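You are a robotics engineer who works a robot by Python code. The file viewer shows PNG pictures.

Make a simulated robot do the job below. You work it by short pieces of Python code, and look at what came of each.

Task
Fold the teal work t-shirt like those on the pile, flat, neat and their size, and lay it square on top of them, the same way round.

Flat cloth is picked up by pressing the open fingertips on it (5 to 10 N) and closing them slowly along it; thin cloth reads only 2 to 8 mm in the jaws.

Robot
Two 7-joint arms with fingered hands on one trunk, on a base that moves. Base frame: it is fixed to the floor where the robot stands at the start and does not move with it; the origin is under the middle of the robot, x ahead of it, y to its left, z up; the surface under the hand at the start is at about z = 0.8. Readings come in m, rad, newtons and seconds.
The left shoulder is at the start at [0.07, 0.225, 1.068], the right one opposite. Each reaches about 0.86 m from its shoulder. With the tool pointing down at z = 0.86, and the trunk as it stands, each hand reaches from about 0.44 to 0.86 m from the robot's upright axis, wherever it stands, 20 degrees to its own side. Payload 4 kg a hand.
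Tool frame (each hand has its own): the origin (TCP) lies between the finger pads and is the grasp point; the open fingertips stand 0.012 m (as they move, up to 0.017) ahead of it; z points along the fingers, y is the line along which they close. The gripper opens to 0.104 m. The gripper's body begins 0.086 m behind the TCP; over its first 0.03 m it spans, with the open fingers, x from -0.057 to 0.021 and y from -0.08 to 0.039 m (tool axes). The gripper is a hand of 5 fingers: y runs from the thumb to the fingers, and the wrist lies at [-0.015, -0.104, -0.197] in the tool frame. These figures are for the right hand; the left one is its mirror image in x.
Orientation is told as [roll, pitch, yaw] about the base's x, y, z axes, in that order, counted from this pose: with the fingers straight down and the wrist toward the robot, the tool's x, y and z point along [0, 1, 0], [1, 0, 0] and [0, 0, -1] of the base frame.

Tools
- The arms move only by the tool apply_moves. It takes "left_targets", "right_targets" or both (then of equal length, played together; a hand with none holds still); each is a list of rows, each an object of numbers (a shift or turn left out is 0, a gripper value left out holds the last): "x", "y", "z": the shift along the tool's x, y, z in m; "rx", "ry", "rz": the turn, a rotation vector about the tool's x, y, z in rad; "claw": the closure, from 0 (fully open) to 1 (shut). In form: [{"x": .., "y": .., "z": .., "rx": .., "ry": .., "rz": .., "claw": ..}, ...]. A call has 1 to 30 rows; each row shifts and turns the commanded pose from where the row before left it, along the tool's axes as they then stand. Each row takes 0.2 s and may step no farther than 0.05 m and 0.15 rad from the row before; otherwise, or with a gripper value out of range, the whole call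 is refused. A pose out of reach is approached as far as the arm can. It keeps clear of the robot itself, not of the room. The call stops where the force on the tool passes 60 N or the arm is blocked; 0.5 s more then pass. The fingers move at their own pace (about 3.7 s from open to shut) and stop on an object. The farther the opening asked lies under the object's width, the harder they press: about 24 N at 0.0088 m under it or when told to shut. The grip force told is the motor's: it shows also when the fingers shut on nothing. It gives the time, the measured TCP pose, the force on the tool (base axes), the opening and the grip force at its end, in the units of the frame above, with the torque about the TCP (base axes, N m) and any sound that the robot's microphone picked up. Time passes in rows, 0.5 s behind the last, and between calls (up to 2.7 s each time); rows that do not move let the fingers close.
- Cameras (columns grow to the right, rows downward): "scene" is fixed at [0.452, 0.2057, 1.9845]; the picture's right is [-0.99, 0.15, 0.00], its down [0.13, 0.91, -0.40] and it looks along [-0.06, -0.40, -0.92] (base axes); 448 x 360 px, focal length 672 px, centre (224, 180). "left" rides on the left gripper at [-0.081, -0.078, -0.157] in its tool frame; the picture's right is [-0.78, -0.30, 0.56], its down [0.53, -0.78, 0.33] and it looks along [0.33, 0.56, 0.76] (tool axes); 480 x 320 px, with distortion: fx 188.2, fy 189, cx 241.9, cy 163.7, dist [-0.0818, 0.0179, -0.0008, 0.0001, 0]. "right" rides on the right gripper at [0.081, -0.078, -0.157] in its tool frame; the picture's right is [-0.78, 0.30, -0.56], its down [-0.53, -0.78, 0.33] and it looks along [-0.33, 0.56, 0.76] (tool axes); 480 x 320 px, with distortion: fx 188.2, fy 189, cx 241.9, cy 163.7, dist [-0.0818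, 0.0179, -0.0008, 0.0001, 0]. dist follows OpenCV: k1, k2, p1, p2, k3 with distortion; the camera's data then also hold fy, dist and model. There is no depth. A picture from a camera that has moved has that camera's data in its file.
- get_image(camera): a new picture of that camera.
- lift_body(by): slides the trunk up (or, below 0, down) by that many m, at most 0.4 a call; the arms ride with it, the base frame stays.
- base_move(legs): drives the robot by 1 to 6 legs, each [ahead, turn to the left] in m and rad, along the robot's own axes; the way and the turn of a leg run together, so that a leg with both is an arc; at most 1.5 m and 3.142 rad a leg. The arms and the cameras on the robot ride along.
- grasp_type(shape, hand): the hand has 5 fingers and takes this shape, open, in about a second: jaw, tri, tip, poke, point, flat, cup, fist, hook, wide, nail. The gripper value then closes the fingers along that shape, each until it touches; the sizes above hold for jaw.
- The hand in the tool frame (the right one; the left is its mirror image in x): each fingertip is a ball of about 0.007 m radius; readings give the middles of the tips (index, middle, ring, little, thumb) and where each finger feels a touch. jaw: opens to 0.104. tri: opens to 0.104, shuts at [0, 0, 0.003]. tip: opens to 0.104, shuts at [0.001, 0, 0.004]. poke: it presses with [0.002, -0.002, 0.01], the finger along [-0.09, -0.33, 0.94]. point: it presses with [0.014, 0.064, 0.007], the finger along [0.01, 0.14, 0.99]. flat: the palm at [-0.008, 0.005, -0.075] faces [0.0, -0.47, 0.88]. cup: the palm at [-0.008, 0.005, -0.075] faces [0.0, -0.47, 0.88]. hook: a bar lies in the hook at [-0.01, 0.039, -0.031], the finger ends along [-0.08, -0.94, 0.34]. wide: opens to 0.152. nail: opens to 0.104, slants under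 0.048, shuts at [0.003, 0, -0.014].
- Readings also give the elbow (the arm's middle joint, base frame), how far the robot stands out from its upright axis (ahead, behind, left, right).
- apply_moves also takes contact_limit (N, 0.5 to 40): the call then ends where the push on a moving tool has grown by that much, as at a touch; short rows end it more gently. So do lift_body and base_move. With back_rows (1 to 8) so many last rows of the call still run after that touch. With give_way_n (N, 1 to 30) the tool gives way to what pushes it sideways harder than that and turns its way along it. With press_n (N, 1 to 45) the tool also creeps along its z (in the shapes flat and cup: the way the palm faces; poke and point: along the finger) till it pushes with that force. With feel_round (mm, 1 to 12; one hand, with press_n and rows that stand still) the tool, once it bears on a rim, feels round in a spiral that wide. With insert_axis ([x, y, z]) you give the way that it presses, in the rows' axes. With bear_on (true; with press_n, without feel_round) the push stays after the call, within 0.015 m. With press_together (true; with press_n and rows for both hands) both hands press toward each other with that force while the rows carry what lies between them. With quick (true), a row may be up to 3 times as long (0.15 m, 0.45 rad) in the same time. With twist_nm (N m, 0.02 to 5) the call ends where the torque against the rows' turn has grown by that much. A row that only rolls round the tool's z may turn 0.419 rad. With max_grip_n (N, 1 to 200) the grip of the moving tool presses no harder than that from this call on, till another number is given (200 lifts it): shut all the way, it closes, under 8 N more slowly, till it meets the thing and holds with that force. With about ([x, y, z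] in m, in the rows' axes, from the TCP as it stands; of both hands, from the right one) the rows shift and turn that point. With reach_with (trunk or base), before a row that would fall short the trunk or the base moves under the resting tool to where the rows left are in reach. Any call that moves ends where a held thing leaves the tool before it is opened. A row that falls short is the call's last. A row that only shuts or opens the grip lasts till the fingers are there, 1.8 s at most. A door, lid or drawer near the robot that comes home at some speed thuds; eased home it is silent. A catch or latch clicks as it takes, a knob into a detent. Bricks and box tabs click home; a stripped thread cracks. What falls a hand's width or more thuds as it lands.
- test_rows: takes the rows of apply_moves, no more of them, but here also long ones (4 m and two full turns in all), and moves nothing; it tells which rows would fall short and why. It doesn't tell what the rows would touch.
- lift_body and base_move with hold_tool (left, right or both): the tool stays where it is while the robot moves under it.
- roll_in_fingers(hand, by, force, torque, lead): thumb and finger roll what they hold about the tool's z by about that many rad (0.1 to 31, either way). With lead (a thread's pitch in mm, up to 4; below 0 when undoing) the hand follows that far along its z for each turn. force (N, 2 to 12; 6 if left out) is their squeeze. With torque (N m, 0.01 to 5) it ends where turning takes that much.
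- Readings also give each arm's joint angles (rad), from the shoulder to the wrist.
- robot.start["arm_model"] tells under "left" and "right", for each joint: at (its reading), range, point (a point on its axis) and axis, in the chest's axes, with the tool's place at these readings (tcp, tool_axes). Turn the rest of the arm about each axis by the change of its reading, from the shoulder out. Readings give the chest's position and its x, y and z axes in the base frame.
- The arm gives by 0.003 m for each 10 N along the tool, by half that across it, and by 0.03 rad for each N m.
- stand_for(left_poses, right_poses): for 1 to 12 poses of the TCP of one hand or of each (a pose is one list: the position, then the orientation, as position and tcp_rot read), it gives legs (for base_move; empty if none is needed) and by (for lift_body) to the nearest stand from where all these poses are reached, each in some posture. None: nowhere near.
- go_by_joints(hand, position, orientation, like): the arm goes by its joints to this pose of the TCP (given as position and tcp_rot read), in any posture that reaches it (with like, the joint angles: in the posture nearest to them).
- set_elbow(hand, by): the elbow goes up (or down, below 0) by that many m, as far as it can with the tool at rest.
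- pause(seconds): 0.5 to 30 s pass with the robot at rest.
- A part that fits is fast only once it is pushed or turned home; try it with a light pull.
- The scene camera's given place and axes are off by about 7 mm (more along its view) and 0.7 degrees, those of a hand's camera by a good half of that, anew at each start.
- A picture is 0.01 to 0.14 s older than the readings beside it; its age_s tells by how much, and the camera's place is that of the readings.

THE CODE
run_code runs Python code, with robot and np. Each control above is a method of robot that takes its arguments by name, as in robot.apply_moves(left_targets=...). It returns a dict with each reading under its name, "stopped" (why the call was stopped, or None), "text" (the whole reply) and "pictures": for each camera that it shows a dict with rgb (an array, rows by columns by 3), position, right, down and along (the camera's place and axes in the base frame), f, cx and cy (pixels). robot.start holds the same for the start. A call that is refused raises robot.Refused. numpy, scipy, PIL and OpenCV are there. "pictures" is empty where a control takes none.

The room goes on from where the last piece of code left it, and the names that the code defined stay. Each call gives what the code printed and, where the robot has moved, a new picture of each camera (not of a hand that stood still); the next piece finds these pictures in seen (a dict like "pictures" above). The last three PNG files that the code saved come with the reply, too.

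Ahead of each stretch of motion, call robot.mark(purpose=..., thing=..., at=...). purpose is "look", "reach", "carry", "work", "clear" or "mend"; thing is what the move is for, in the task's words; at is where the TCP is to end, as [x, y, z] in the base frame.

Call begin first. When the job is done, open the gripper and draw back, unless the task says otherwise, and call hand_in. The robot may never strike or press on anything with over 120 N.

Request:
begin()

```text
The code runs in /workdir/runs/start0.
time_s: 0.0
left_position: [0.5285, 0.0262, 1.0788]
left_tcp_rot: [0.0, 0.0, 0.0]
left_ft_force: [0.0, 0.0, 0.0]
left_ft_torque: [0.0, 0.0, 0.0]
left_width: 0.1036
left_gripper_force: 0.1
left_shape: jaw
left_fingertips: [[-0.0058, 0.0582, 0.0034], [0.0115, 0.0593, 0.0032], [0.0283, 0.0605, -0.0001], [0.0425, 0.0571, -0.019], [0.0004, -0.0589, 0.0019]]
left_joint angles: [1.951, 0.389, -1.382, 1.712, 1.34, -1.688, 1.288]
left_elbow: [0.359, 0.332, 1.188]
right_position: [0.4734, -0.3228, 1.1229]
right_tcp_rot: [0.0, 0.0, 0.0]
right_ft_force: [0.0, 0.0, 0.0]
right_ft_torque: [0.0, 0.0, 0.0]
right_width: 0.1036
right_gripper_force: 0.1
right_shape: jaw
right_fingertips: [[0.0065, 0.0575, 0.0031], [-0.0101, 0.0583, 0.0045], [-0.0274, 0.0592, 0.0], [-0.0433, 0.0569, -0.0184], [0.0007, -0.0588, 0.0008]]
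right_joint angles: [-0.058, 2.21, 0.482, 1.892, 1.955, -1.14, 0.604]
right_elbow: [0.099, -0.484, 1.271]
trunk travel left (down, up): [-0.563, 0.377]
robot x, y, heading: [0.0036, -0.0031, 0.003]
stands out: [0.6, 0.27, 0.4, 0.56]
chest position: [0.0002, -0.0001, 1.0678]
chest axes: [[1.0, 0.0, -0.0001], [0.0, 1.0, 0.0001], [0.0001, -0.0001, 1.0]]
at 0 s; pictures: scene, right, left
```

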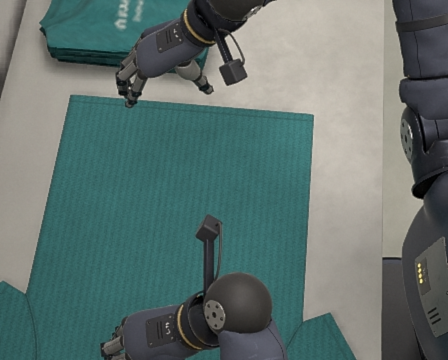

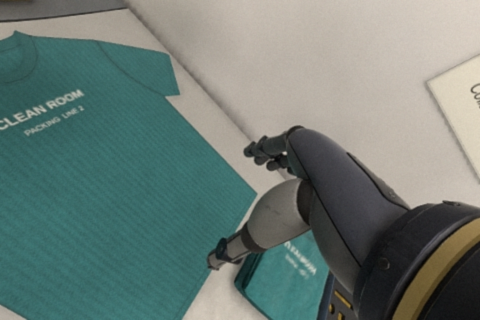

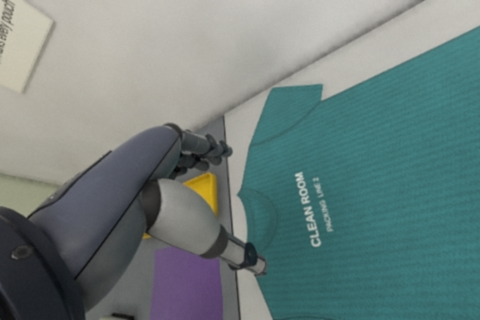

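```python
from PIL import Image
import cv2, os
print(robot.start.keys())
for k,p in robot.start['pictures'].items():
    print(k, {a:(b if a!='rgb' else b.shape) for a,b in p.items()})
def save(p,name,s=3):
    im=Image.fromarray(np.asarray(p['rgb']).astype(np.uint8))
    im.resize((im.width*s,im.height*s),Image.LANCZOS).save(name)
for k,p in robot.start['pictures'].items():
    save(p,f's0_{k}.png')
print(robot.start['arm_model'])
print(os.getcwd())
```

```text
dict_keys(['stopped', 'text', 'time_s', 'left_position', 'left_tcp_rot', 'left_ft_force', 'left_ft_torque', 'left_width', 'left_gripper_force', 'left_shape', 'left_fingertips', 'left_joint angles', 'left_elbow', 'right_position', 'right_tcp_rot', 'right_ft_force', 'right_ft_torque', 'right_width', 'right_gripper_force', 'right_shape', 'right_fingertips', 'right_joint angles', 'right_elbow', 'trunk travel left (down, up)', 'robot x, y, heading', 'stands out', 'chest position', 'chest axes', 'pictures', 'arm_model'])
scene {'position': array([0.452 , 0.2057, 1.9845]), 'right': array([-0.9892,  0.1467,  0.    ]), 'down': array([ 0.1343,  0.9053, -0.4031]), 'along': array([-0.0591, -0.3987, -0.9152]), 'f': 671.8, 'cx': 224.0, 'cy': 180.0, 'age_s': 0.093, 'rgb': (360, 448, 3)}
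right {'position': array([ 0.396 , -0.2415,  1.2798]), 'right': array([ 0.2977, -0.7765,  0.5553]), 'down': array([-0.7762, -0.5356, -0.3329]), 'along': array([ 0.5558, -0.332 , -0.7621]), 'f': 188.2, 'cx': 241.9, 'cy': 163.7, 'fy': 189.0, 'dist': array([-0.0818,  0.0179, -0.0008,  0.0001,  0.    ]), 'model': 'radial', 'age_s': 0.034, 'rgb': (320, 480, 3)}
left {'position': array([ 0.4502, -0.0546,  1.2358]), 'right': array([-0.2948, -0.7763, -0.5573]), 'down': array([-0.7782,  0.5334, -0.3315]), 'along': array([ 0.5546,  0.336 , -0.7613]), 'f': 188.2, 'cx': 241.9, 'cy': 163.7, 'fy': 189.0, 'dist': array([-0.0818,  0.0179, -0.0008,  0.0001,  0.    ]), 'model': 'radial', 'age_s': 0.024, 'rgb': (320, 480, 3)}
{'left': {'at': [1.95198, 0.38903, -1.38248, 1.71252, 1.33954, -1.68773, 1.28753], 'range': [[-1.15192, 2.96706], [-0.40143, 2.56563], [-2.56563, 2.56563], [0.03491, 2.51327], [-2.86234, 2.86234], [-2.00713, 2.00713], [-3.00197, 3.00197]], 'point': [[0.0699, 0.1551, 0.0001], [0.0699, 0.2251, 0.0001], [0.1549, 0.2627, 0.0341], [0.3588, 0.3321, 0.1199], [0.3917, 0.2425, 0.1535], [0.4237, 0.0415, 0.2085], [0.4568, 0.0415, 0.1645]], 'axis': [[0.0, -1.0, 0.0001], [-0.3721, 0.0001, 0.9282], [-0.8588, -0.3794, -0.3442], [0.4314, -0.1734, -0.8853], [-0.1521, 0.9533, -0.2608], [-0.7667, -0.2804, -0.5775], [-0.6017, 0.0001, 0.7987]], 'slides': [False, False, False, False, False, False, False], 'tcp': [0.5282, 0.0265, 0.0112], 'tool_axes': [[-0.0006, 1.0, -0.0006], [1.0, 0.0006, -0.0002], [-0.0002, -0.0006, -1.0]]}, 'right': {'at': [-0.0576, 2.21011, 0.48258, 1.89194, 1.95564, -1.1397, 0.60388], 'range': [[-1.15192, 2.96706], [-0.40143, 2.56563], [-2.56563, 2.56563], [0.03491, 2.51327], [-2.86234, 2.86234], [-2.00713, 2.00713], [-3.00197, 3.00197]], 'point': [[0.0699, -0.1549, 0.0001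], [0.0699, -0.2249, 0.0001], [0.0732, -0.3043, 0.0591], [0.0993, -0.4841, 0.2031], [0.1898, -0.4464, 0.228], [0.3687, -0.3376, 0.2525], [0.4018, -0.3376, 0.2086]], 'axis': [[0.0, -1.0, 0.0001], [-0.9984, 0.0, 0.0574], [0.0343, -0.8024, 0.5958], [-0.4225, 0.5286, 0.7363], [0.8486, 0.5161, 0.1164], [0.4537, -0.8231, 0.3415], [0.6017, 0.0003, -0.7987]], 'slides': [False, False, False, False, False, False, False], 'tcp': [0.4731, -0.3226, 0.0553], 'tool_axes': [[-0.0002, 1.0, 0.0002], [1.0, 0.0002, -0.0001], [-0.0001, 0.0002, -1.0]]}}
/workdir/runs/start0
at 0 s; pictures: s0_scene.png, s0_right.png, s0_left.png
```

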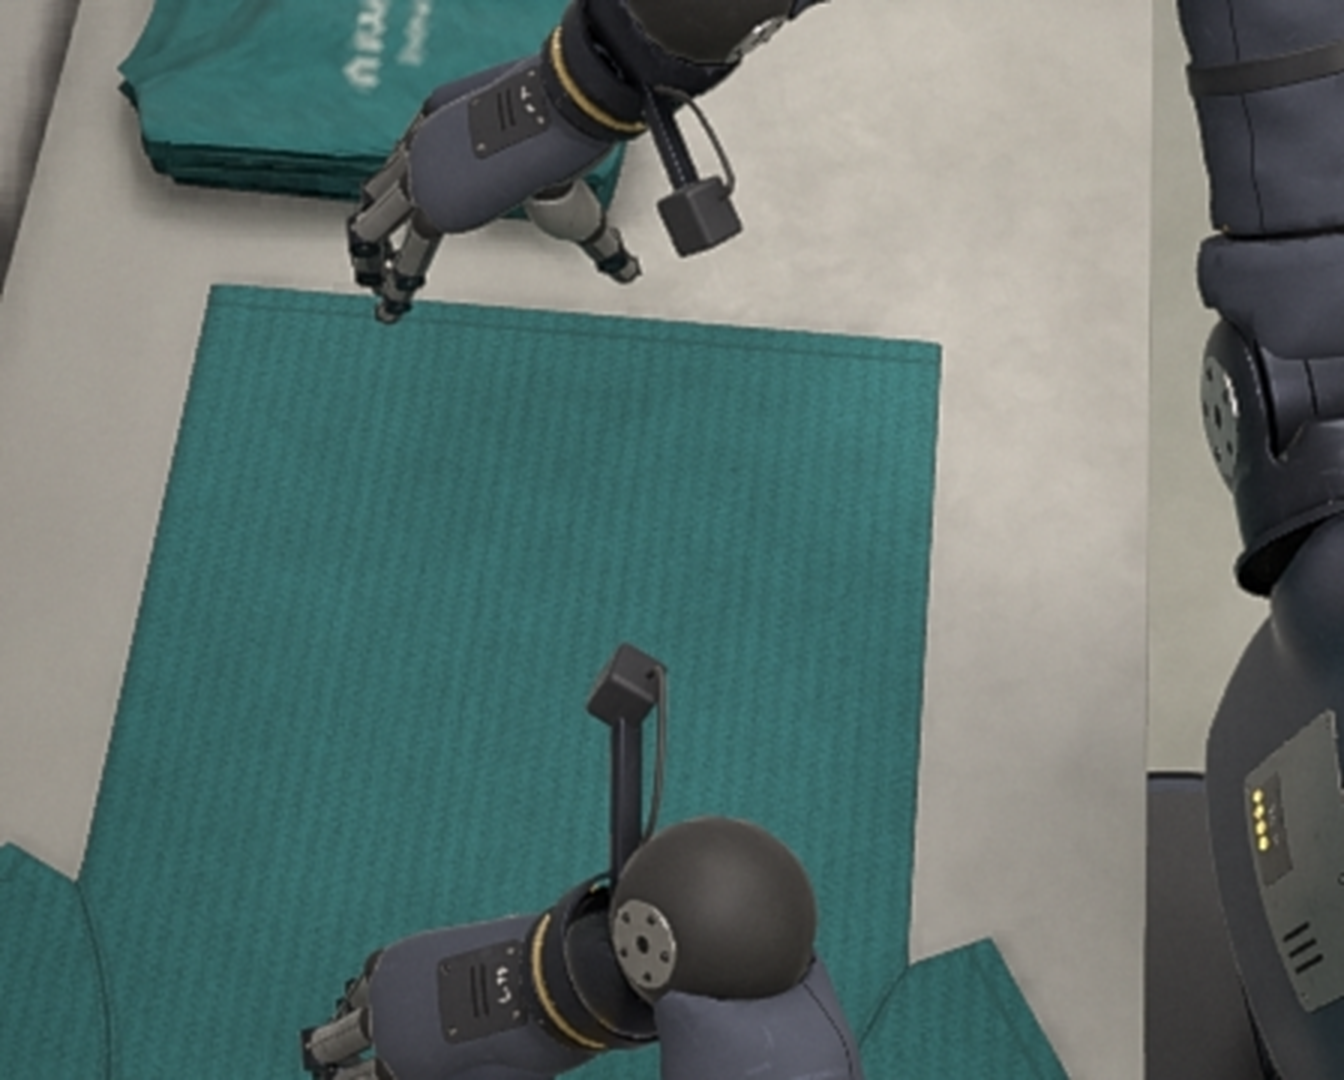

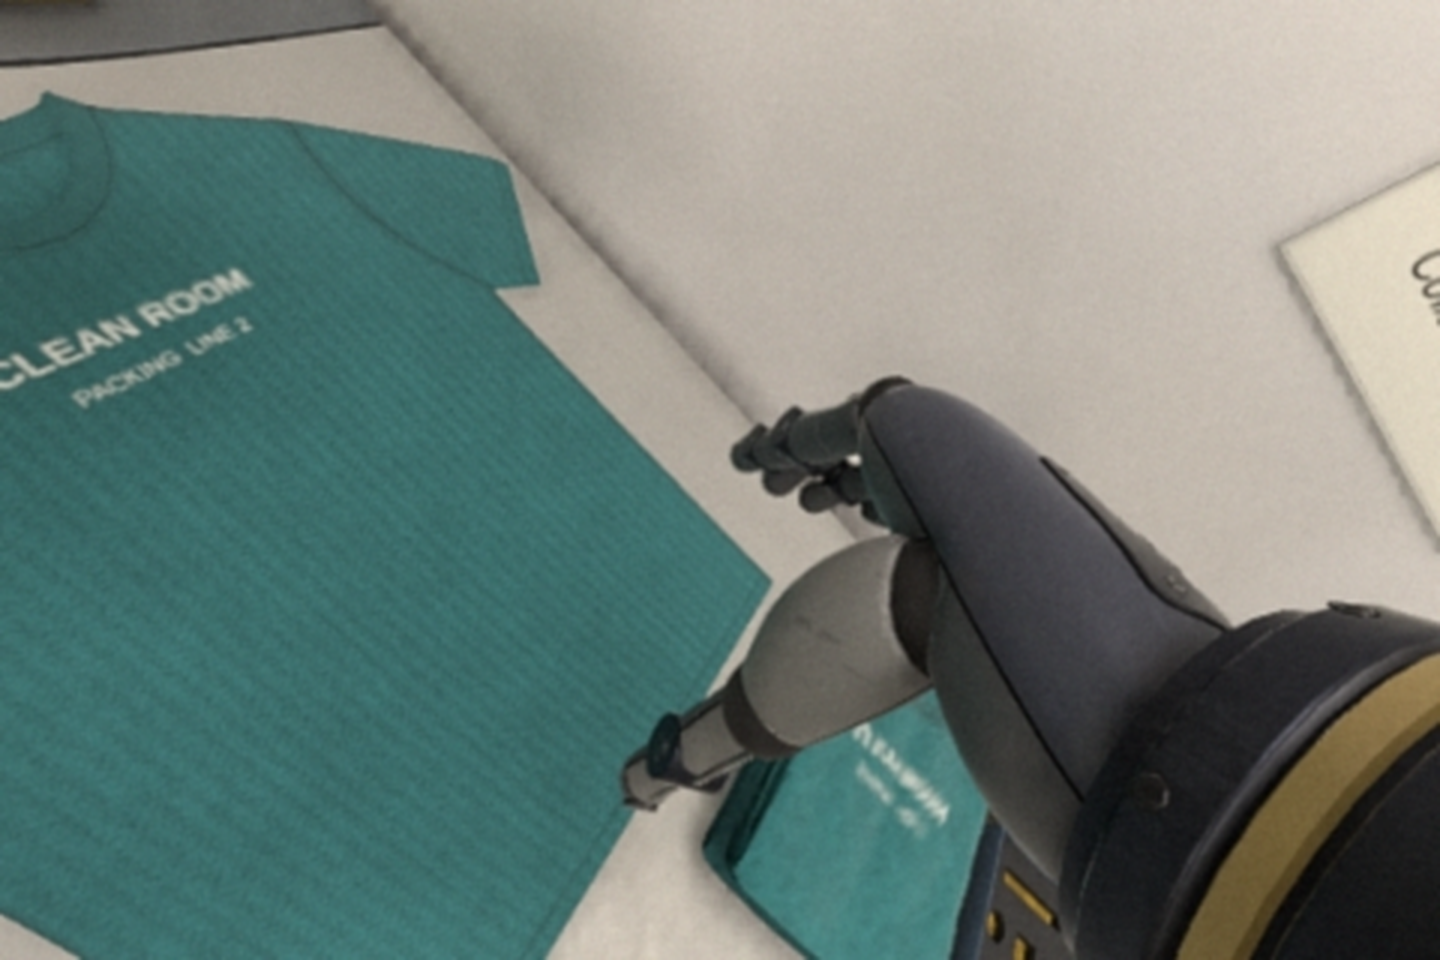

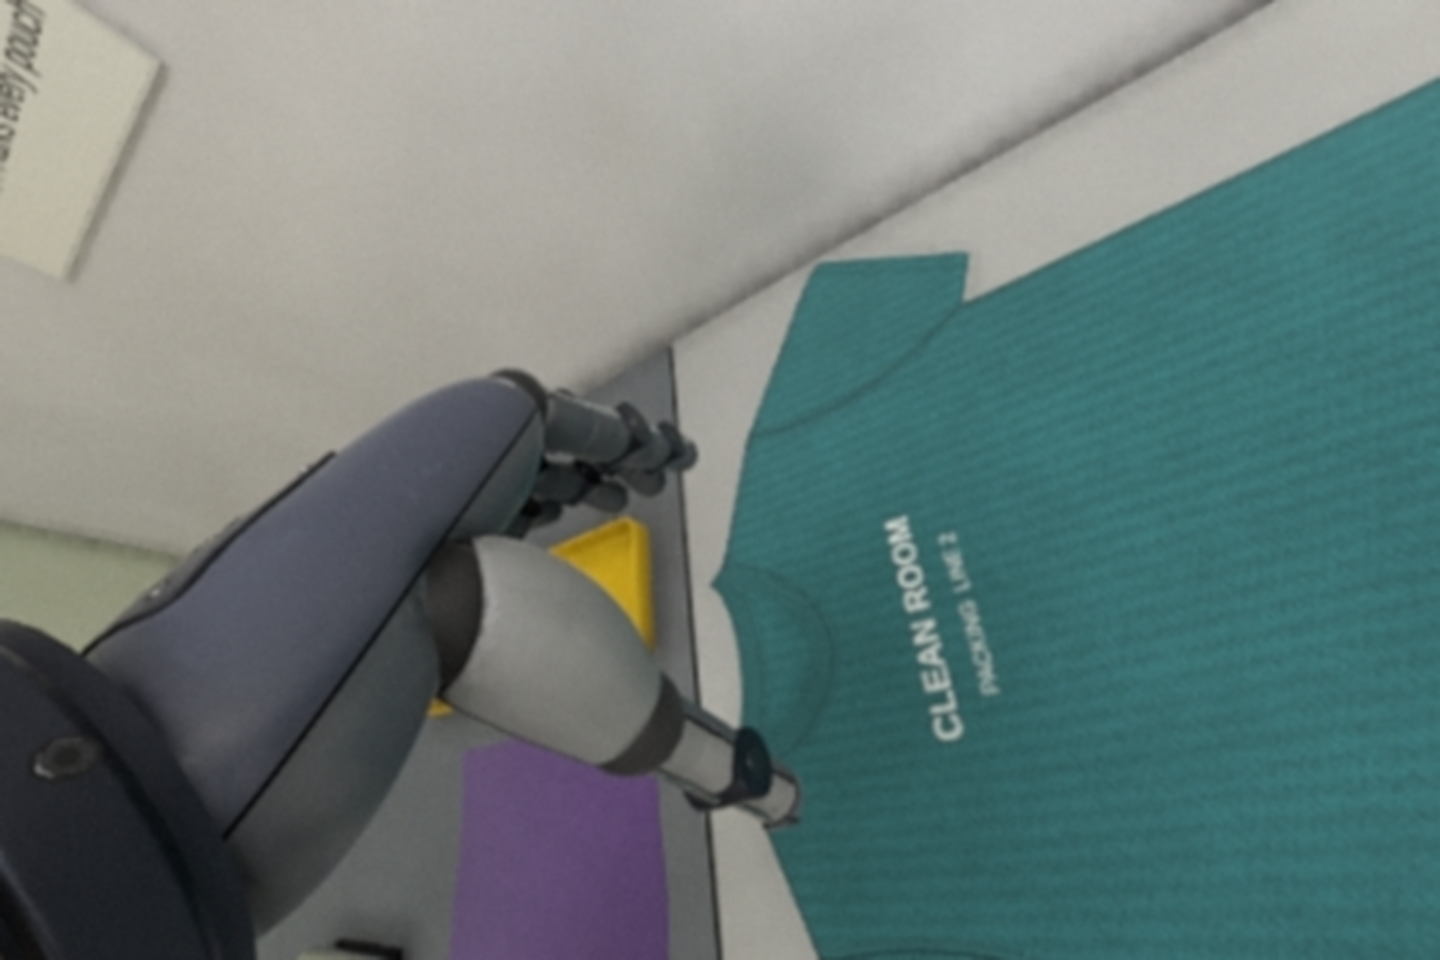

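```python
def project(p,P):
    P=np.asarray(P,float)
    d=P-np.asarray(p['position'])
    X=d@np.asarray(p['right']);Y=d@np.asarray(p['down']);Z=d@np.asarray(p['along'])
    Zs=np.where(Z>1e-3,Z,1e-3)
    x=X/Zs;y=Y/Zs
    if 'dist' in p:
        k1,k2,p1,p2,k3=p['dist']
        r2=x*x+y*y
        f=1+k1*r2+k2*r2*r2+k3*r2**3
        xd=x*f+2*p1*x*y+p2*(r2+2*x*x); yd=y*f+p1*(r2+2*y*y)+2*p2*x*y
        bad=(r2>3.5)|(Z<=1e-3)
        x=np.where(bad,1e3,xd);y=np.where(bad,1e3,yd)
    return np.stack([p['f']*x+p['cx'],p.get('fy',p['f'])*y+p['cy']],-1)
def ray(p,u,v):
    if 'dist' in p:
        K=np.array([[p['f'],0,p['cx']],[0,p['fy'],p['cy']],[0,0,1]])
        x,y=cv2.undistortPointsIter(np.array([[[u,v]]],float),K,np.asarray(p['dist'],float),None,None,(3,100,1e-9))[0,0]
    else:
        x=(u-p['cx'])/p['f'];y=(v-p['cy'])/p['f']
    d=x*np.asarray(p['right'])+y*np.asarray(p['down'])+np.asarray(p['along'])
    return d/np.linalg.norm(d)
def hit(p,u,v,z=0.8):
    d=ray(p,u,v);o=np.asarray(p['position'])
    return o+d*(z-o[2])/d[2]
from PIL import ImageDraw
def ortho(p,z=0.8,xr=(0.1,1.1),yr=(-0.9,0.7),res=0.00125,grid=0.1,name=None):
    # picture: up = +x, left = +y
    xs=np.arange(xr[1],xr[0],-res);ys=np.arange(yr[1],yr[0],-res)
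    Xg,Yg=np.meshgrid(xs,ys,indexing='ij')
    uv=project(p,np.stack([Xg,Yg,np.full_like(Xg,z)],-1))
    out=cv2.remap(np.asarray(p['rgb']).astype(np.uint8),(uv[...,0]-0.5).astype(np.float32),(uv[...,1]-0.5).astype(np.float32),cv2.INTER_CUBIC)
    im=Image.fromarray(out)
    if grid:
        d=ImageDraw.Draw(im,'RGBA')
        for x in np.arange(np.ceil(xr[0]/grid)*grid,xr[1]+1e-6,grid):
            r=(xr[1]-x)/res; d.line([(0,r),(im.width,r)],fill=(255,255,0,70)); d.text((2,r+1),f'{x:.2f}',fill=(255,0,0,255))
        for y in np.arange(np.ceil(yr[0]/grid)*grid,yr[1]+1e-6,grid):
            c=(yr[1]-y)/res; d.line([(c,0),(c,im.height)],fill=(255,255,0,70)); d.text((c+2,2),f'{y:.2f}',fill=(255,0,0,255))
    if name: im.save(name)
    return im
S0=robot.start['pictures']
for k in S0: ortho(S0[k],name=f'o0_{k}.png')
```

```text
at 0 s; pictures: o0_scene.png, o0_right.png, o0_left.png
```

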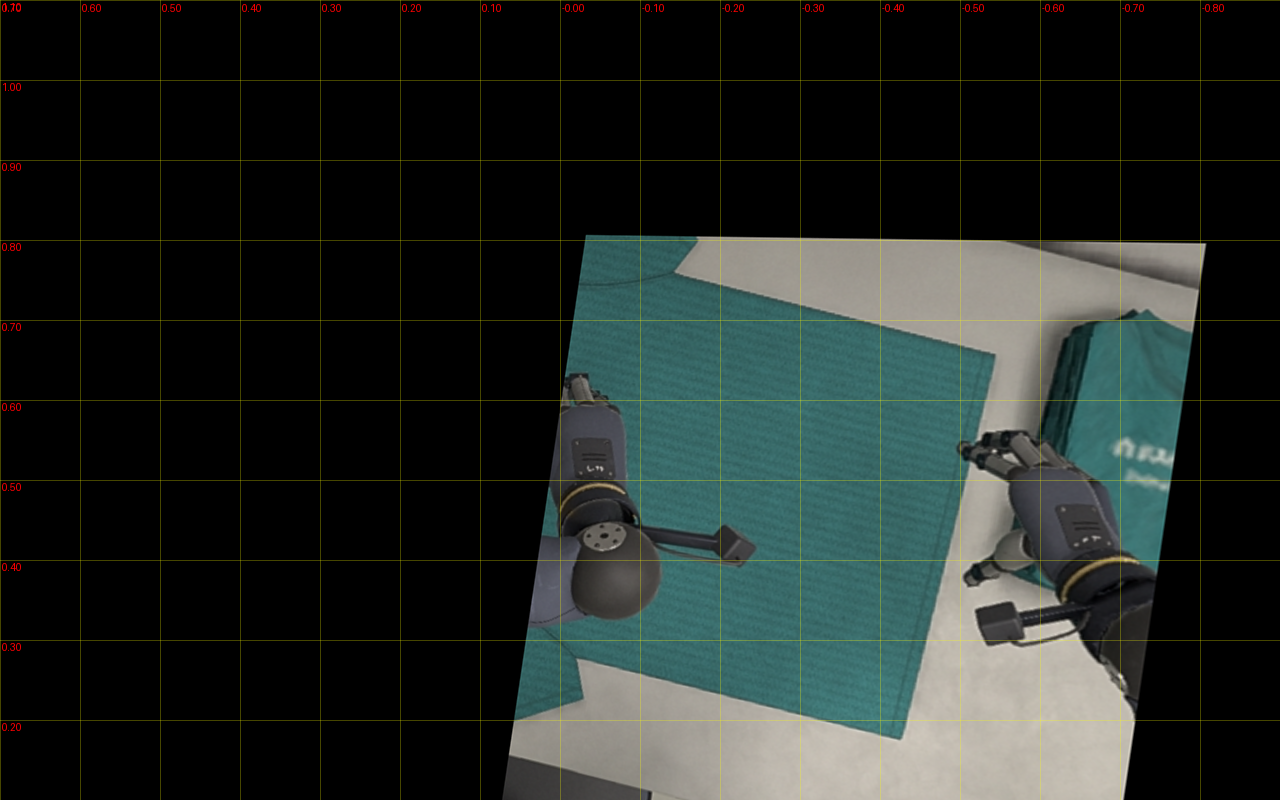

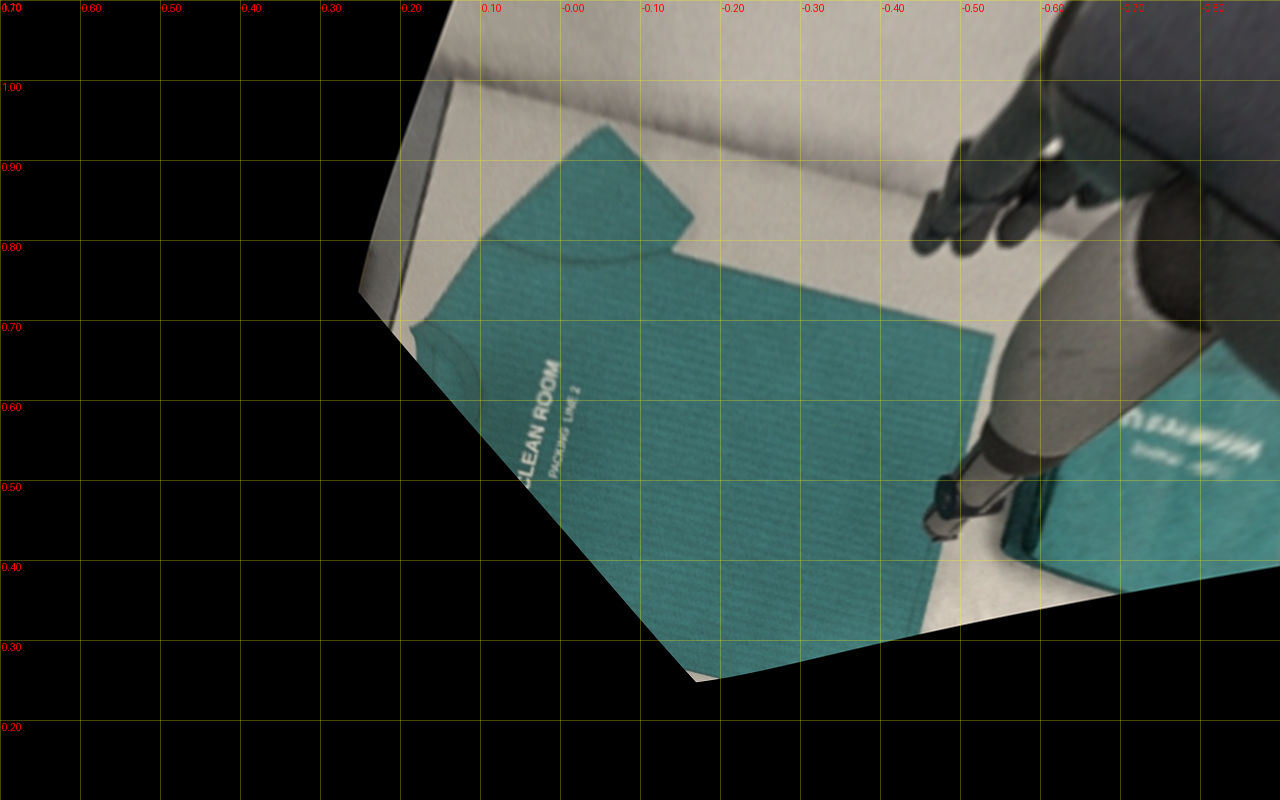

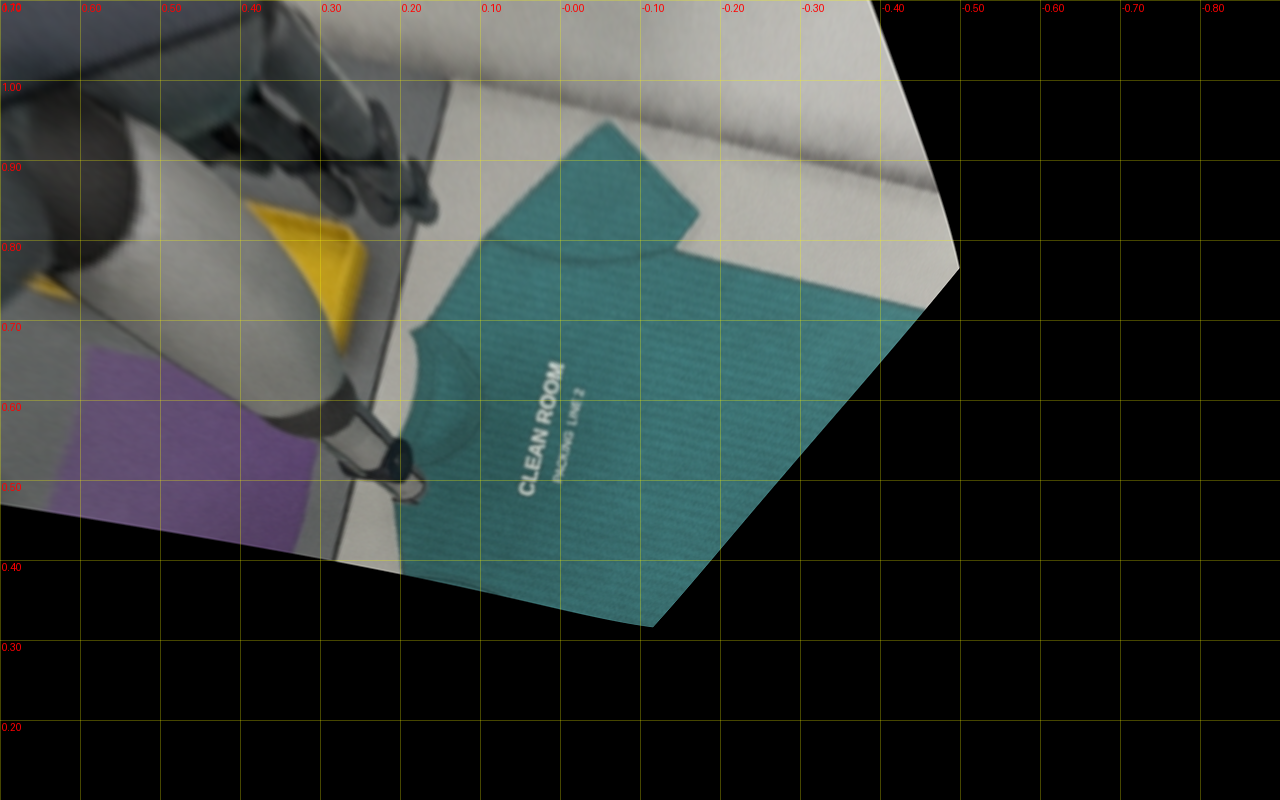

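```python
def avg(cam,n=6):
    ps=[]
    for i in range(n):
        r=robot.get_image(camera=cam)
        ps.append(r['pictures'][cam])
    p=dict(ps[-1]); p['rgb']=np.mean([np.asarray(q['rgb'],float) for q in ps],0).round().astype(np.uint8)
    return p
A0={c:avg(c) for c in ['scene','right','left']}
def crop(p,box,s,name):
    im=Image.fromarray(p['rgb']).crop(box); im=im.resize((im.width*s,im.height*s),Image.BICUBIC); im.save(name); return im
crop(A0['scene'],(20,0,220,90),7,'c1.png')
ortho(A0['right'],z=0.85,xr=(0.3,0.8),yr=(-0.95,-0.45),res=0.0005,name='c2.png')
ortho(A0['left'],z=0.8,xr=(0.35,0.85),yr=(-0.15,0.35),res=0.0005,name='c3.png')
print(robot.get_image(camera='scene')['text'])
```

```text
taken
at 0 s; pictures: c1.png, c2.png, c3.png
```

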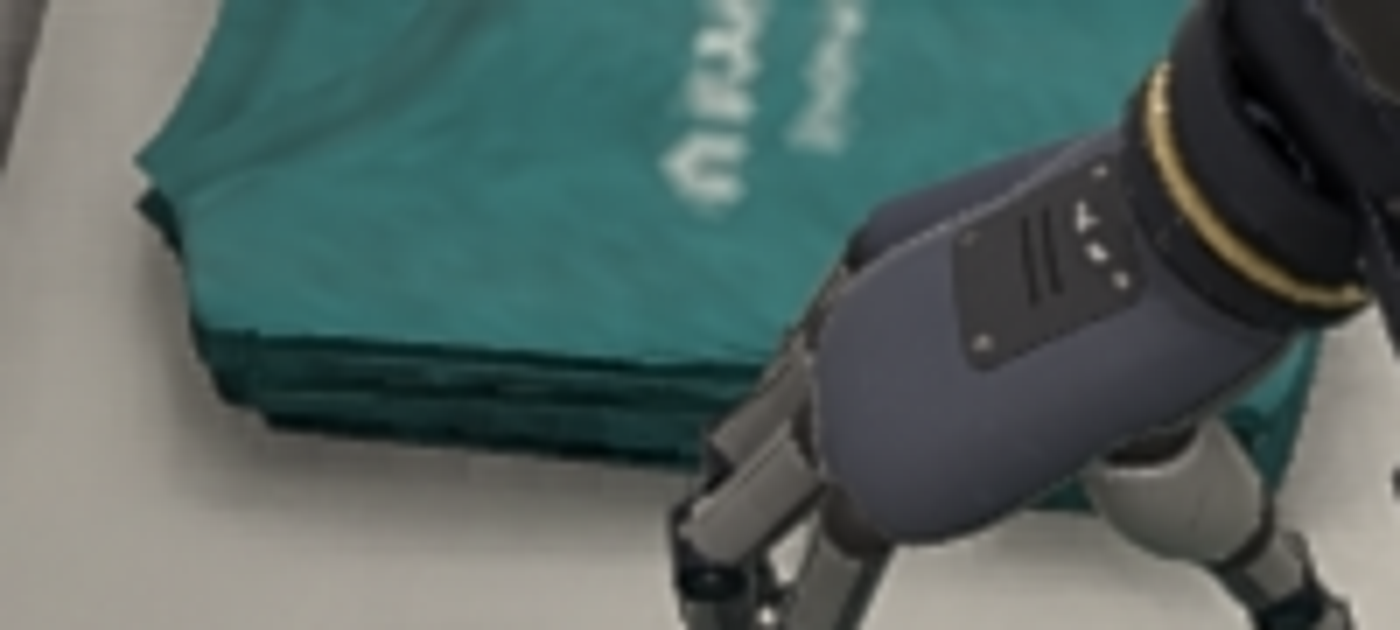

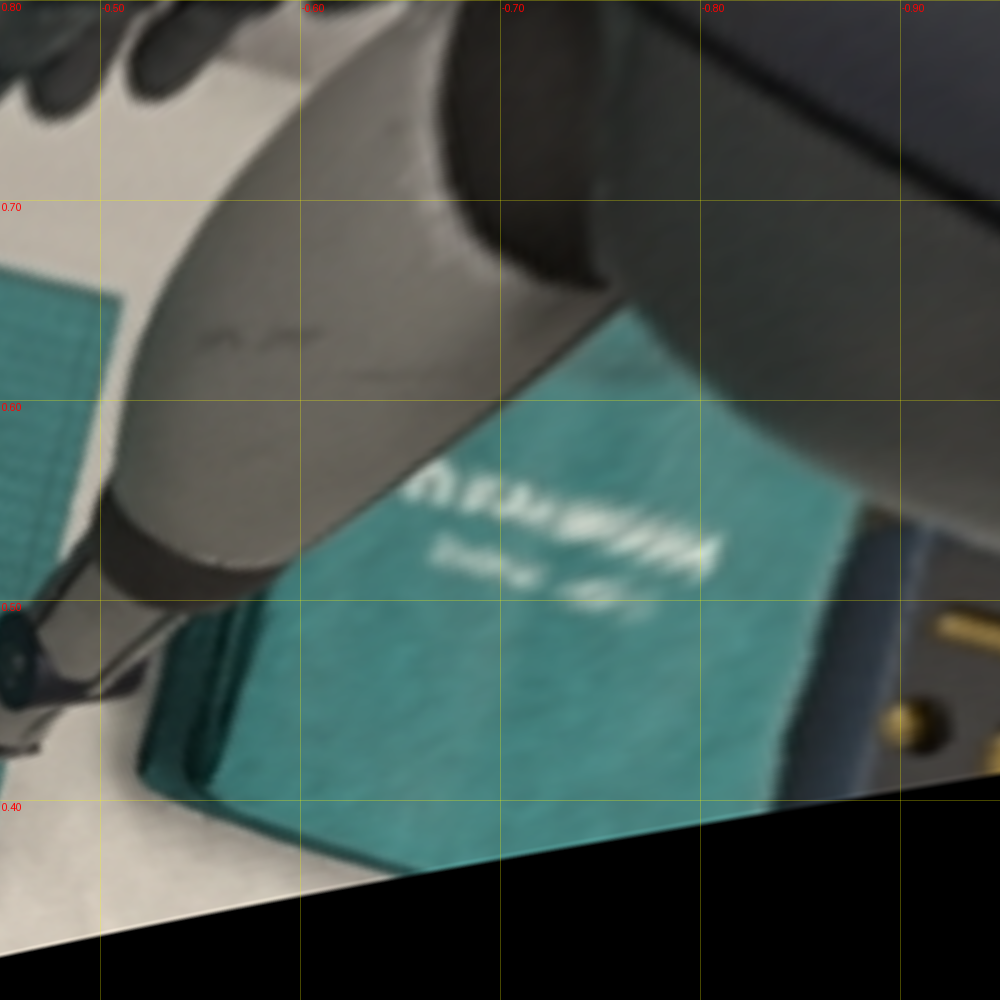

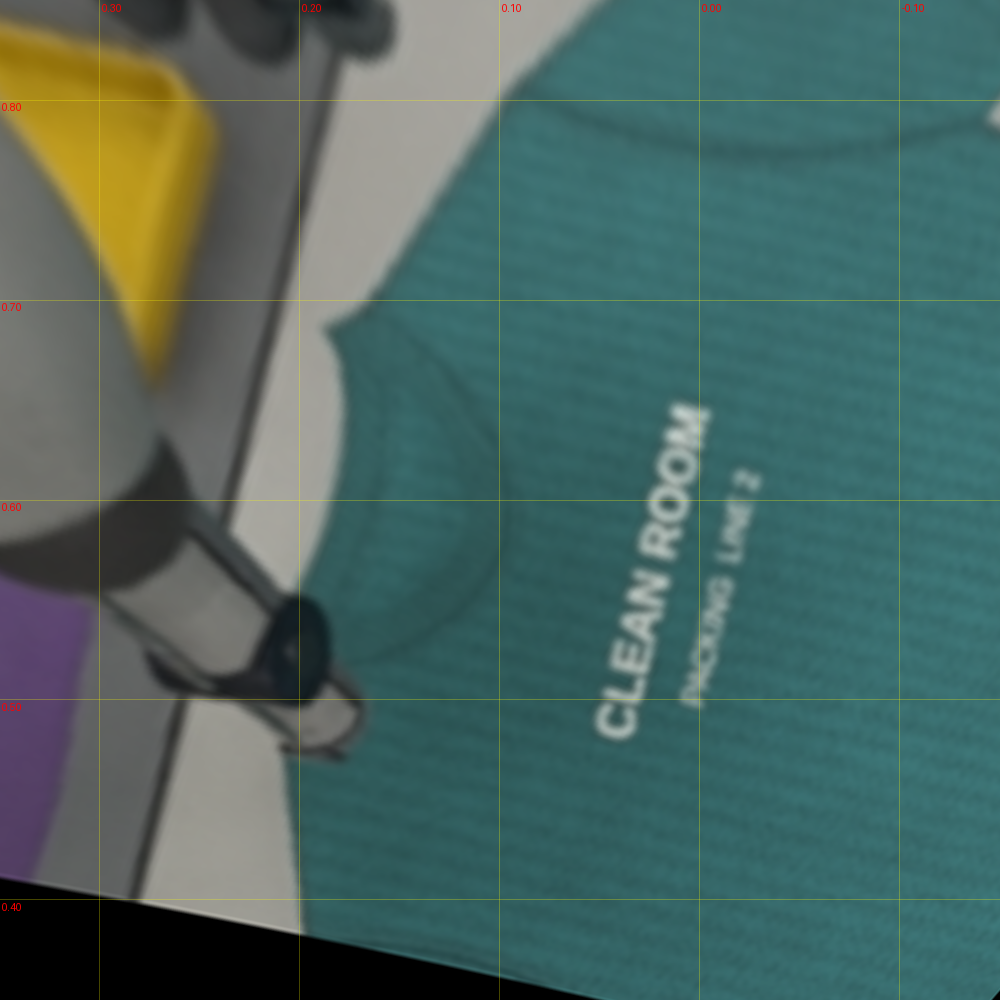

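```python
import time,shutil
print(os.cpu_count())
from scipy.spatial.transform import Rotation as Rot
from scipy.optimize import least_squares
# corner picks (3x pictures)
pk={'scene':{'hemF':(211,285),'hemN':(941,346),'pitF':(78,881),'pitN':(908,966),'slLoF':(9,843),'slLoN':(991,938)},
    'right':{'hemF':(771,579),'pitF':(496,290),'slLoF':(539,286),'slHiF':(508,163),'colF':(47,91),'shF':(288,121)},
    'left':{'pitF':(963,303),'slLoF':(968,252),'slHiF':(817,263),'colF':(711,584),'shF':(750,434)}}
for z in (0.8,0.81):
  print('z',z)
  for c in pk:
    for n,(a,b) in pk[c].items():
        print(' ',c,n,hit(S0[c],a/3,b/3,z).round(4))
for n,(a,b) in {'edge1':(1152,0),'edge2':(1146,770),'edge3':(1143,1079),'wall1':(80,0),'wall2':(0,300)}.items():
    print(n,hit(S0['scene'],a/3,b/3,0.8).round(4))
for z in (0.83,0.85,0.87):
  print('pile z',z)
  for n,(a,b) in {'colL':(135,160),'topFL':(197,325),'topmid':(760,365),'topNL':(1265,422),'C':(705,205)}.items():
    print('  scene',n,hit(S0['scene'],20+a/7,b/7,z).round(4))
  for n,(x,y) in {'topNL':(0.405,-0.555),'C':(0.562,-0.65),'M':(0.52,-0.808),'R1':(0.40,-0.836),'R2':(0.55,-0.88),'L2':(0.5,-0.584),'N2':(0.365,-0.66)}.items():
    uv=project(S0['right'],[x,y,0.85]); print('  right',n,hit(S0['right'],*uv,z).round(4))
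for c,tips in (('right',robot.start['right_fingertips']),('left',robot.start['left_fingertips'])):
    R0=np.array([[0,1,0],[1,0,0],[0,0,-1.]])
    P=np.array(robot.start[c+'_position'])+np.array(tips)@R0.T
    print(c,(project(S0['scene'],P)*3).round(0),(project(S0[c],P)*3).round(0))
```

```text
2
z 0.8
  scene hemF [ 0.6578 -0.5438  0.8   ]
  scene hemN [ 0.1762 -0.4245  0.8   ]
  scene pitF [ 0.7594 -0.1421  0.8   ]
  scene pitN [ 0.2785 -0.0195  0.8   ]
  scene slLoF [ 0.7998 -0.1716  0.8   ]
  scene slLoN [ 0.2268 -0.0285  0.8   ]
  right hemF [ 0.6824 -0.5395  0.8   ]
  right pitF [ 0.7883 -0.1395  0.8   ]
  right slLoF [ 0.8264 -0.1678  0.8   ]
  right slHiF [ 0.948  -0.0578  0.8   ]
  right colF [0.6914 0.1889 0.8   ]
  right shF [0.808  0.0931 0.8   ]
  left pitF [ 0.7895 -0.1422  0.8   ]
  left slLoF [ 0.8346 -0.1747  0.8   ]
  left slHiF [ 0.9506 -0.0601  0.8   ]
  left colF [0.6865 0.1868 0.8   ]
  left shF [0.8097 0.0896 0.8   ]
z 0.81
  scene hemF [ 0.6561 -0.5374  0.81  ]
  scene hemN [ 0.1785 -0.4192  0.81  ]
  scene pitF [ 0.7568 -0.1392  0.81  ]
  scene pitN [ 0.28   -0.0176  0.81  ]
  scene slLoF [ 0.7968 -0.1685  0.81  ]
  scene slLoN [ 0.2287 -0.0265  0.81  ]
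  right hemF [ 0.6764 -0.5333  0.81  ]
  right pitF [ 0.7801 -0.1416  0.81  ]
  right slLoF [ 0.8174 -0.1693  0.81  ]
  right slHiF [ 0.9365 -0.0616  0.81  ]
  right colF [0.6853 0.1799 0.81  ]
  right shF [0.7995 0.0861 0.81  ]
  left pitF [ 0.7817 -0.1402  0.81  ]
  left slLoF [ 0.8258 -0.1719  0.81  ]
  left slHiF [ 0.9391 -0.0599  0.81  ]
  left colF [0.6811 0.1813 0.81  ]
  left shF [0.8015 0.0863 0.81  ]
edge1 [-0.0332 -0.684   0.8   ]
edge2 [ 0.1114 -0.1158  0.8   ]
edge3 [0.1575 0.0641 0.8   ]
wall1 [ 0.7389 -0.7985  0.8   ]
wall2 [ 0.7999 -0.5529  0.8   ]
pile z 0.83
  scene colL [ 0.7072 -0.7096  0.83  ]
  scene topFL [ 0.6914 -0.6475  0.83  ]
  scene topmid [ 0.5289 -0.6092  0.83  ]
  scene topNL [ 0.3853 -0.5679  0.83  ]
  scene C [ 0.54   -0.6683  0.83  ]
  right topNL [ 0.4053 -0.5696  0.83  ]
  right C [ 0.5696 -0.6691  0.83  ]
  right M [ 0.5257 -0.8344  0.83  ]
  right R1 [ 0.4001 -0.8637  0.83  ]
  right R2 [ 0.5571 -0.9097  0.83  ]
  right L2 [ 0.5048 -0.6     0.83  ]
  right N2 [ 0.3635 -0.6795  0.83  ]
pile z 0.85
  scene colL [ 0.7028 -0.6937  0.85  ]
  scene topFL [ 0.6872 -0.6327  0.85  ]
  scene topmid [ 0.5276 -0.5951  0.85  ]
  scene topNL [ 0.3864 -0.5545  0.85  ]
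  scene C [ 0.5385 -0.6531  0.85  ]
  right topNL [ 0.4049 -0.555   0.85  ]
  right C [ 0.5619 -0.65    0.85  ]
  right M [ 0.5199 -0.808   0.85  ]
  right R1 [ 0.3999 -0.836   0.85  ]
  right R2 [ 0.5499 -0.88    0.85  ]
  right L2 [ 0.4999 -0.584   0.85  ]
  right N2 [ 0.3649 -0.66    0.85  ]
pile z 0.87
  scene colL [ 0.6984 -0.6778  0.87  ]
  scene topFL [ 0.6831 -0.6179  0.87  ]
  scene topmid [ 0.5262 -0.581   0.87  ]
  scene topNL [ 0.3876 -0.5411  0.87  ]
  scene C [ 0.5369 -0.638   0.87  ]
  right topNL [ 0.4045 -0.5405  0.87  ]
  right C [ 0.5542 -0.631   0.87  ]
  right M [ 0.5141 -0.7817  0.87  ]
  right R1 [ 0.3997 -0.8083  0.87  ]
  right R2 [ 0.5427 -0.8503  0.87  ]
  right L2 [ 0.4951 -0.5681  0.87  ]
  right N2 [ 0.3664 -0.6406  0.87  ]
right [[359. 310.]
 [355. 283.]
 [349. 249.]
 [345. 201.]
 [591. 268.]] [[750. 462.]
 [779. 485.]
 [818. 502.]
 [877. 513.]
 [657. 777.]]
left [[ 312. 1027.]
 [ 312. 1066.]
 [ 311. 1104.]
 [ 314. 1130.]
 [ 574. 1001.]] [[703. 458.]
 [669. 479.]
 [633. 496.]
 [577. 507.]
 [794. 773.]]
at 0 s; pictures: none, as the robot has not moved
```

```python
R0=np.array([[0,1,0],[1,0,0],[0,0,-1.]])
def Rof(rpy): return Rot.from_euler('xyz',rpy).as_matrix()@R0
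def rpyof(R): return Rot.from_matrix(R@R0.T).as_euler('xyz')
def corr(p,c):
    # c: rotation vector (camera axes), shift (camera axes)
    M=np.stack([p['right'],p['down'],p['along']],1).astype(float)
    U,_,Vt=np.linalg.svd(M);M=U@Vt
    M2=M@Rot.from_rotvec(c[:3]).as_matrix()
    q=dict(p);q['right'],q['down'],q['along']=M2.T;q['position']=np.asarray(p['position'])+M@c[3:6]
    return q
CAMS=['scene','right','left']
obs=[]  # (cam, pic, point name or xyz, uv, sigma)
for c in pk:
    for n,(a,b) in pk[c].items(): obs.append((c,S0[c],n,np.array([a,b])/3,0.8))
tipw=lambda r,h:np.array(r[h+'_position'])+np.array(r[h+'_fingertips'])@Rof(r[h+'_tcp_rot']).T
TR=tipw(robot.start,'right');TL=tipw(robot.start,'left')
obs+= [('scene',S0['scene'],TR[0],np.array([389,312])/3,1.2),('scene',S0['scene'],TR[4],np.array([627,268])/3,1.2),
       ('right',S0['right'],TR[0],np.array([750,455])/3,1.5),('right',S0['right'],TR[1],np.array([781,477])/3,1.5),('right',S0['right'],TR[2],np.array([818,495])/3,1.5),
       ('left',S0['left'],TL[0],np.array([680,455])/3,2.5),('left',S0['left'],TL[1],np.array([648,478])/3,2.5),('left',S0['left'],TL[2],np.array([610,496])/3,2.5)]
def BA(obs,zp=(0.8,0.01),free3=()):
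    names=sorted({o[2] for o in obs if isinstance(o[2],str)})
    x0=np.zeros(19+3*len(names));x0[18]=zp[0]
    for i,n in enumerate(names):
        o=[o for o in obs if isinstance(o[2],str) and o[2]==n][0]
        x0[19+3*i:22+3*i]=hit(o[1],*o[3],0.85 if n in free3 else zp[0])
    def res(x):
        r=[]
        for j,c in enumerate(CAMS):
            k=1 if c=='scene' else 0.6
            r+=list(x[6*j:6*j+3]/(0.0122*k*0.7))+list(x[6*j+3:6*j+6]/(np.array([0.006,0.006,0.01])*k))
        r.append((x[18]-zp[0])/zp[1])
        for i,n in enumerate(names):
            r.append((x[21+3*i]-x[18])/0.0005 if n not in free3 else (x[21+3*i]-0.85)/0.1)
        for c,p,n,uv,s in obs:
            j=CAMS.index(c)
            P=x[19+3*names.index(n):22+3*names.index(n)] if isinstance(n,str) else n
            r+=list((project(corr(p,x[6*j:6*j+6]),P)-uv)/s)
        return np.array(r)
    s=least_squares(res,x0,x_scale=0.01)
    x=s.x
    return {c:x[6*j:6*j+6] for j,c in enumerate(CAMS)},x[18],{n:x[19+3*i:22+3*i] for i,n in enumerate(names)},s.fun
CC,ZT,PTS,f=BA(obs)
print(CC,ZT,np.round(f[-2*len(obs):],1))
for n in PTS: print(n,PTS[n].round(4))
e=(PTS['pitF']-PTS['hemF'])+(PTS['pitN']-PTS['hemN']);print('len dir',np.degrees(np.arctan2(e[0],e[1])))
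e=(PTS['pitF']-PTS['pitN'])+(PTS['hemF']-PTS['hemN']);print('wid dir',np.degrees(np.arctan2(-e[1],e[0])),np.linalg.norm(e)/2)
```

```text
{'scene': array([-0.00238767, -0.01133722,  0.00109392, -0.00547476, -0.0027079 ,
        0.00377828]), 'right': array([-0.0022217 ,  0.00323284, -0.00462637, -0.00070106,  0.0024736 ,
       -0.0001401 ]), 'left': array([-0.00093504,  0.00182893,  0.002971  ,  0.00632911,  0.00057616,
        0.00532473])} 0.8068764659312851 [ 0.1  0.5 -0.   0.  -0.1 -0.1 -0.   0.  -0.1 -0.1 -0.   0.   0.9  0.2
 -0.6 -0.1  0.7 -0.4 -0.3  0.1 -0.3  0.5  0.4  0.1  0.3 -0.3  0.2  1.
 -0.  -0.3 -0.3 -0.6 -0.3  0.5  0.8 -0.4 -0.8 -0.1 -0.1 -0.1 -0.4  0.1
 -0.1 -0.   0.6  0.   0.4 -0.1  0.6 -0.1]
colF [0.6802 0.1756 0.8069]
hemF [ 0.6769 -0.5412  0.8069]
hemN [ 0.1992 -0.4226  0.8069]
pitF [ 0.777  -0.1432  0.8069]
pitN [ 0.2987 -0.0218  0.8069]
shF [0.7961 0.0822 0.8069]
slHiF [ 0.9326 -0.064   0.8069]
slLoF [ 0.8175 -0.1727  0.8069]
slLoN [ 0.2476 -0.0308  0.8069]
len dir 14.037374047600201
wid dir 14.094214474409917 0.4928390420529682
at 0 s; pictures: none, as the robot has not moved
```

```python
TH=np.radians(-14.0)
EV=np.array([np.cos(TH),np.sin(TH),0]);EU=np.array([-np.sin(TH),np.cos(TH),0]);EZ=np.array([0,0,1.])
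def W(v,u,z): return np.asarray(v)[...,None]*EV+np.asarray(u)[...,None]*EU+np.asarray(z)[...,None]*EZ
def T(P): P=np.asarray(P);return np.stack([P@EV,P@EU,P[...,2]],-1)
def cp(p,c): return corr(p,CC[c])
def orthoT(p,z=None,vr=(0.1,1.0),ur=(-0.85,0.45),res=0.001,grid=0.1,name=None,polys=(),raw=False,gain=1.0):
    z=ZT if z is None else z
    vs=np.arange(vr[1],vr[0],-res);us=np.arange(ur[1],ur[0],-res)
    Vg,Ug=np.meshgrid(vs,us,indexing='ij')
    uv=project(p,W(Vg,Ug,np.full_like(Vg,z)))
    out=cv2.remap(np.asarray(p['rgb']).astype(np.uint8),(uv[...,0]-0.5).astype(np.float32),(uv[...,1]-0.5).astype(np.float32),cv2.INTER_CUBIC)
    if raw: return out
    out=np.clip(out.astype(float)*gain,0,255).astype(np.uint8)
    im=Image.fromarray(out);d=ImageDraw.Draw(im,'RGBA')
    if grid:
        for x in np.arange(np.ceil(vr[0]/grid-1e-6)*grid,vr[1]+1e-6,grid):
            r=(vr[1]-x)/res; d.line([(0,r),(im.width,r)],fill=(255,255,0,60)); d.text((2,r+1),f'{x:.2f}',fill=(255,0,0,255))
        for y in np.arange(np.ceil(ur[0]/grid-1e-6)*grid,ur[1]+1e-6,grid):
            c=(ur[1]-y)/res; d.line([(c,0),(c,im.height)],fill=(255,255,0,60)); d.text((c+2,12),f'{y:.2f}',fill=(255,0,0,255))
    for pl in polys:
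        d.line([((ur[1]-b)/res,(vr[1]-a)/res) for a,b in pl],fill=(255,0,255,220))
    if name: im.save(name)
    return im
for n in PTS: print(n,T(PTS[n]).round(4))
orthoT(cp(A0['scene'],'scene'),name='t1.png')
orthoT(cp(A0['left'],'left'),name='t2.png')
a=orthoT(cp(A0['scene'],'scene'),z=0.853,vr=(0.45,0.95),ur=(-0.8,-0.35),res=0.0006,grid=0.05)
b=orthoT(cp(A0['right'],'right'),z=0.853,vr=(0.45,0.95),ur=(-0.8,-0.35),res=0.0006,grid=0.05)
im=Image.new('RGB',(a.width*2,a.height));im.paste(a,(0,0));im.paste(b,(a.width,0));im.save('t3.png')
```

```text
colF [0.6175 0.3349 0.8069]
hemF [ 0.7877 -0.3613  0.8069]
hemN [ 0.2955 -0.3618  0.8069]
pitF [0.7886 0.049  0.8069]
pitN [0.2951 0.0511 0.8069]
shF [0.7525 0.2724 0.8069]
slHiF [0.9204 0.1635 0.8069]
slLoF [0.835  0.0302 0.8069]
slLoN [0.2477 0.03   0.8069]
at 0 s; pictures: t1.png, t2.png, t3.png
```

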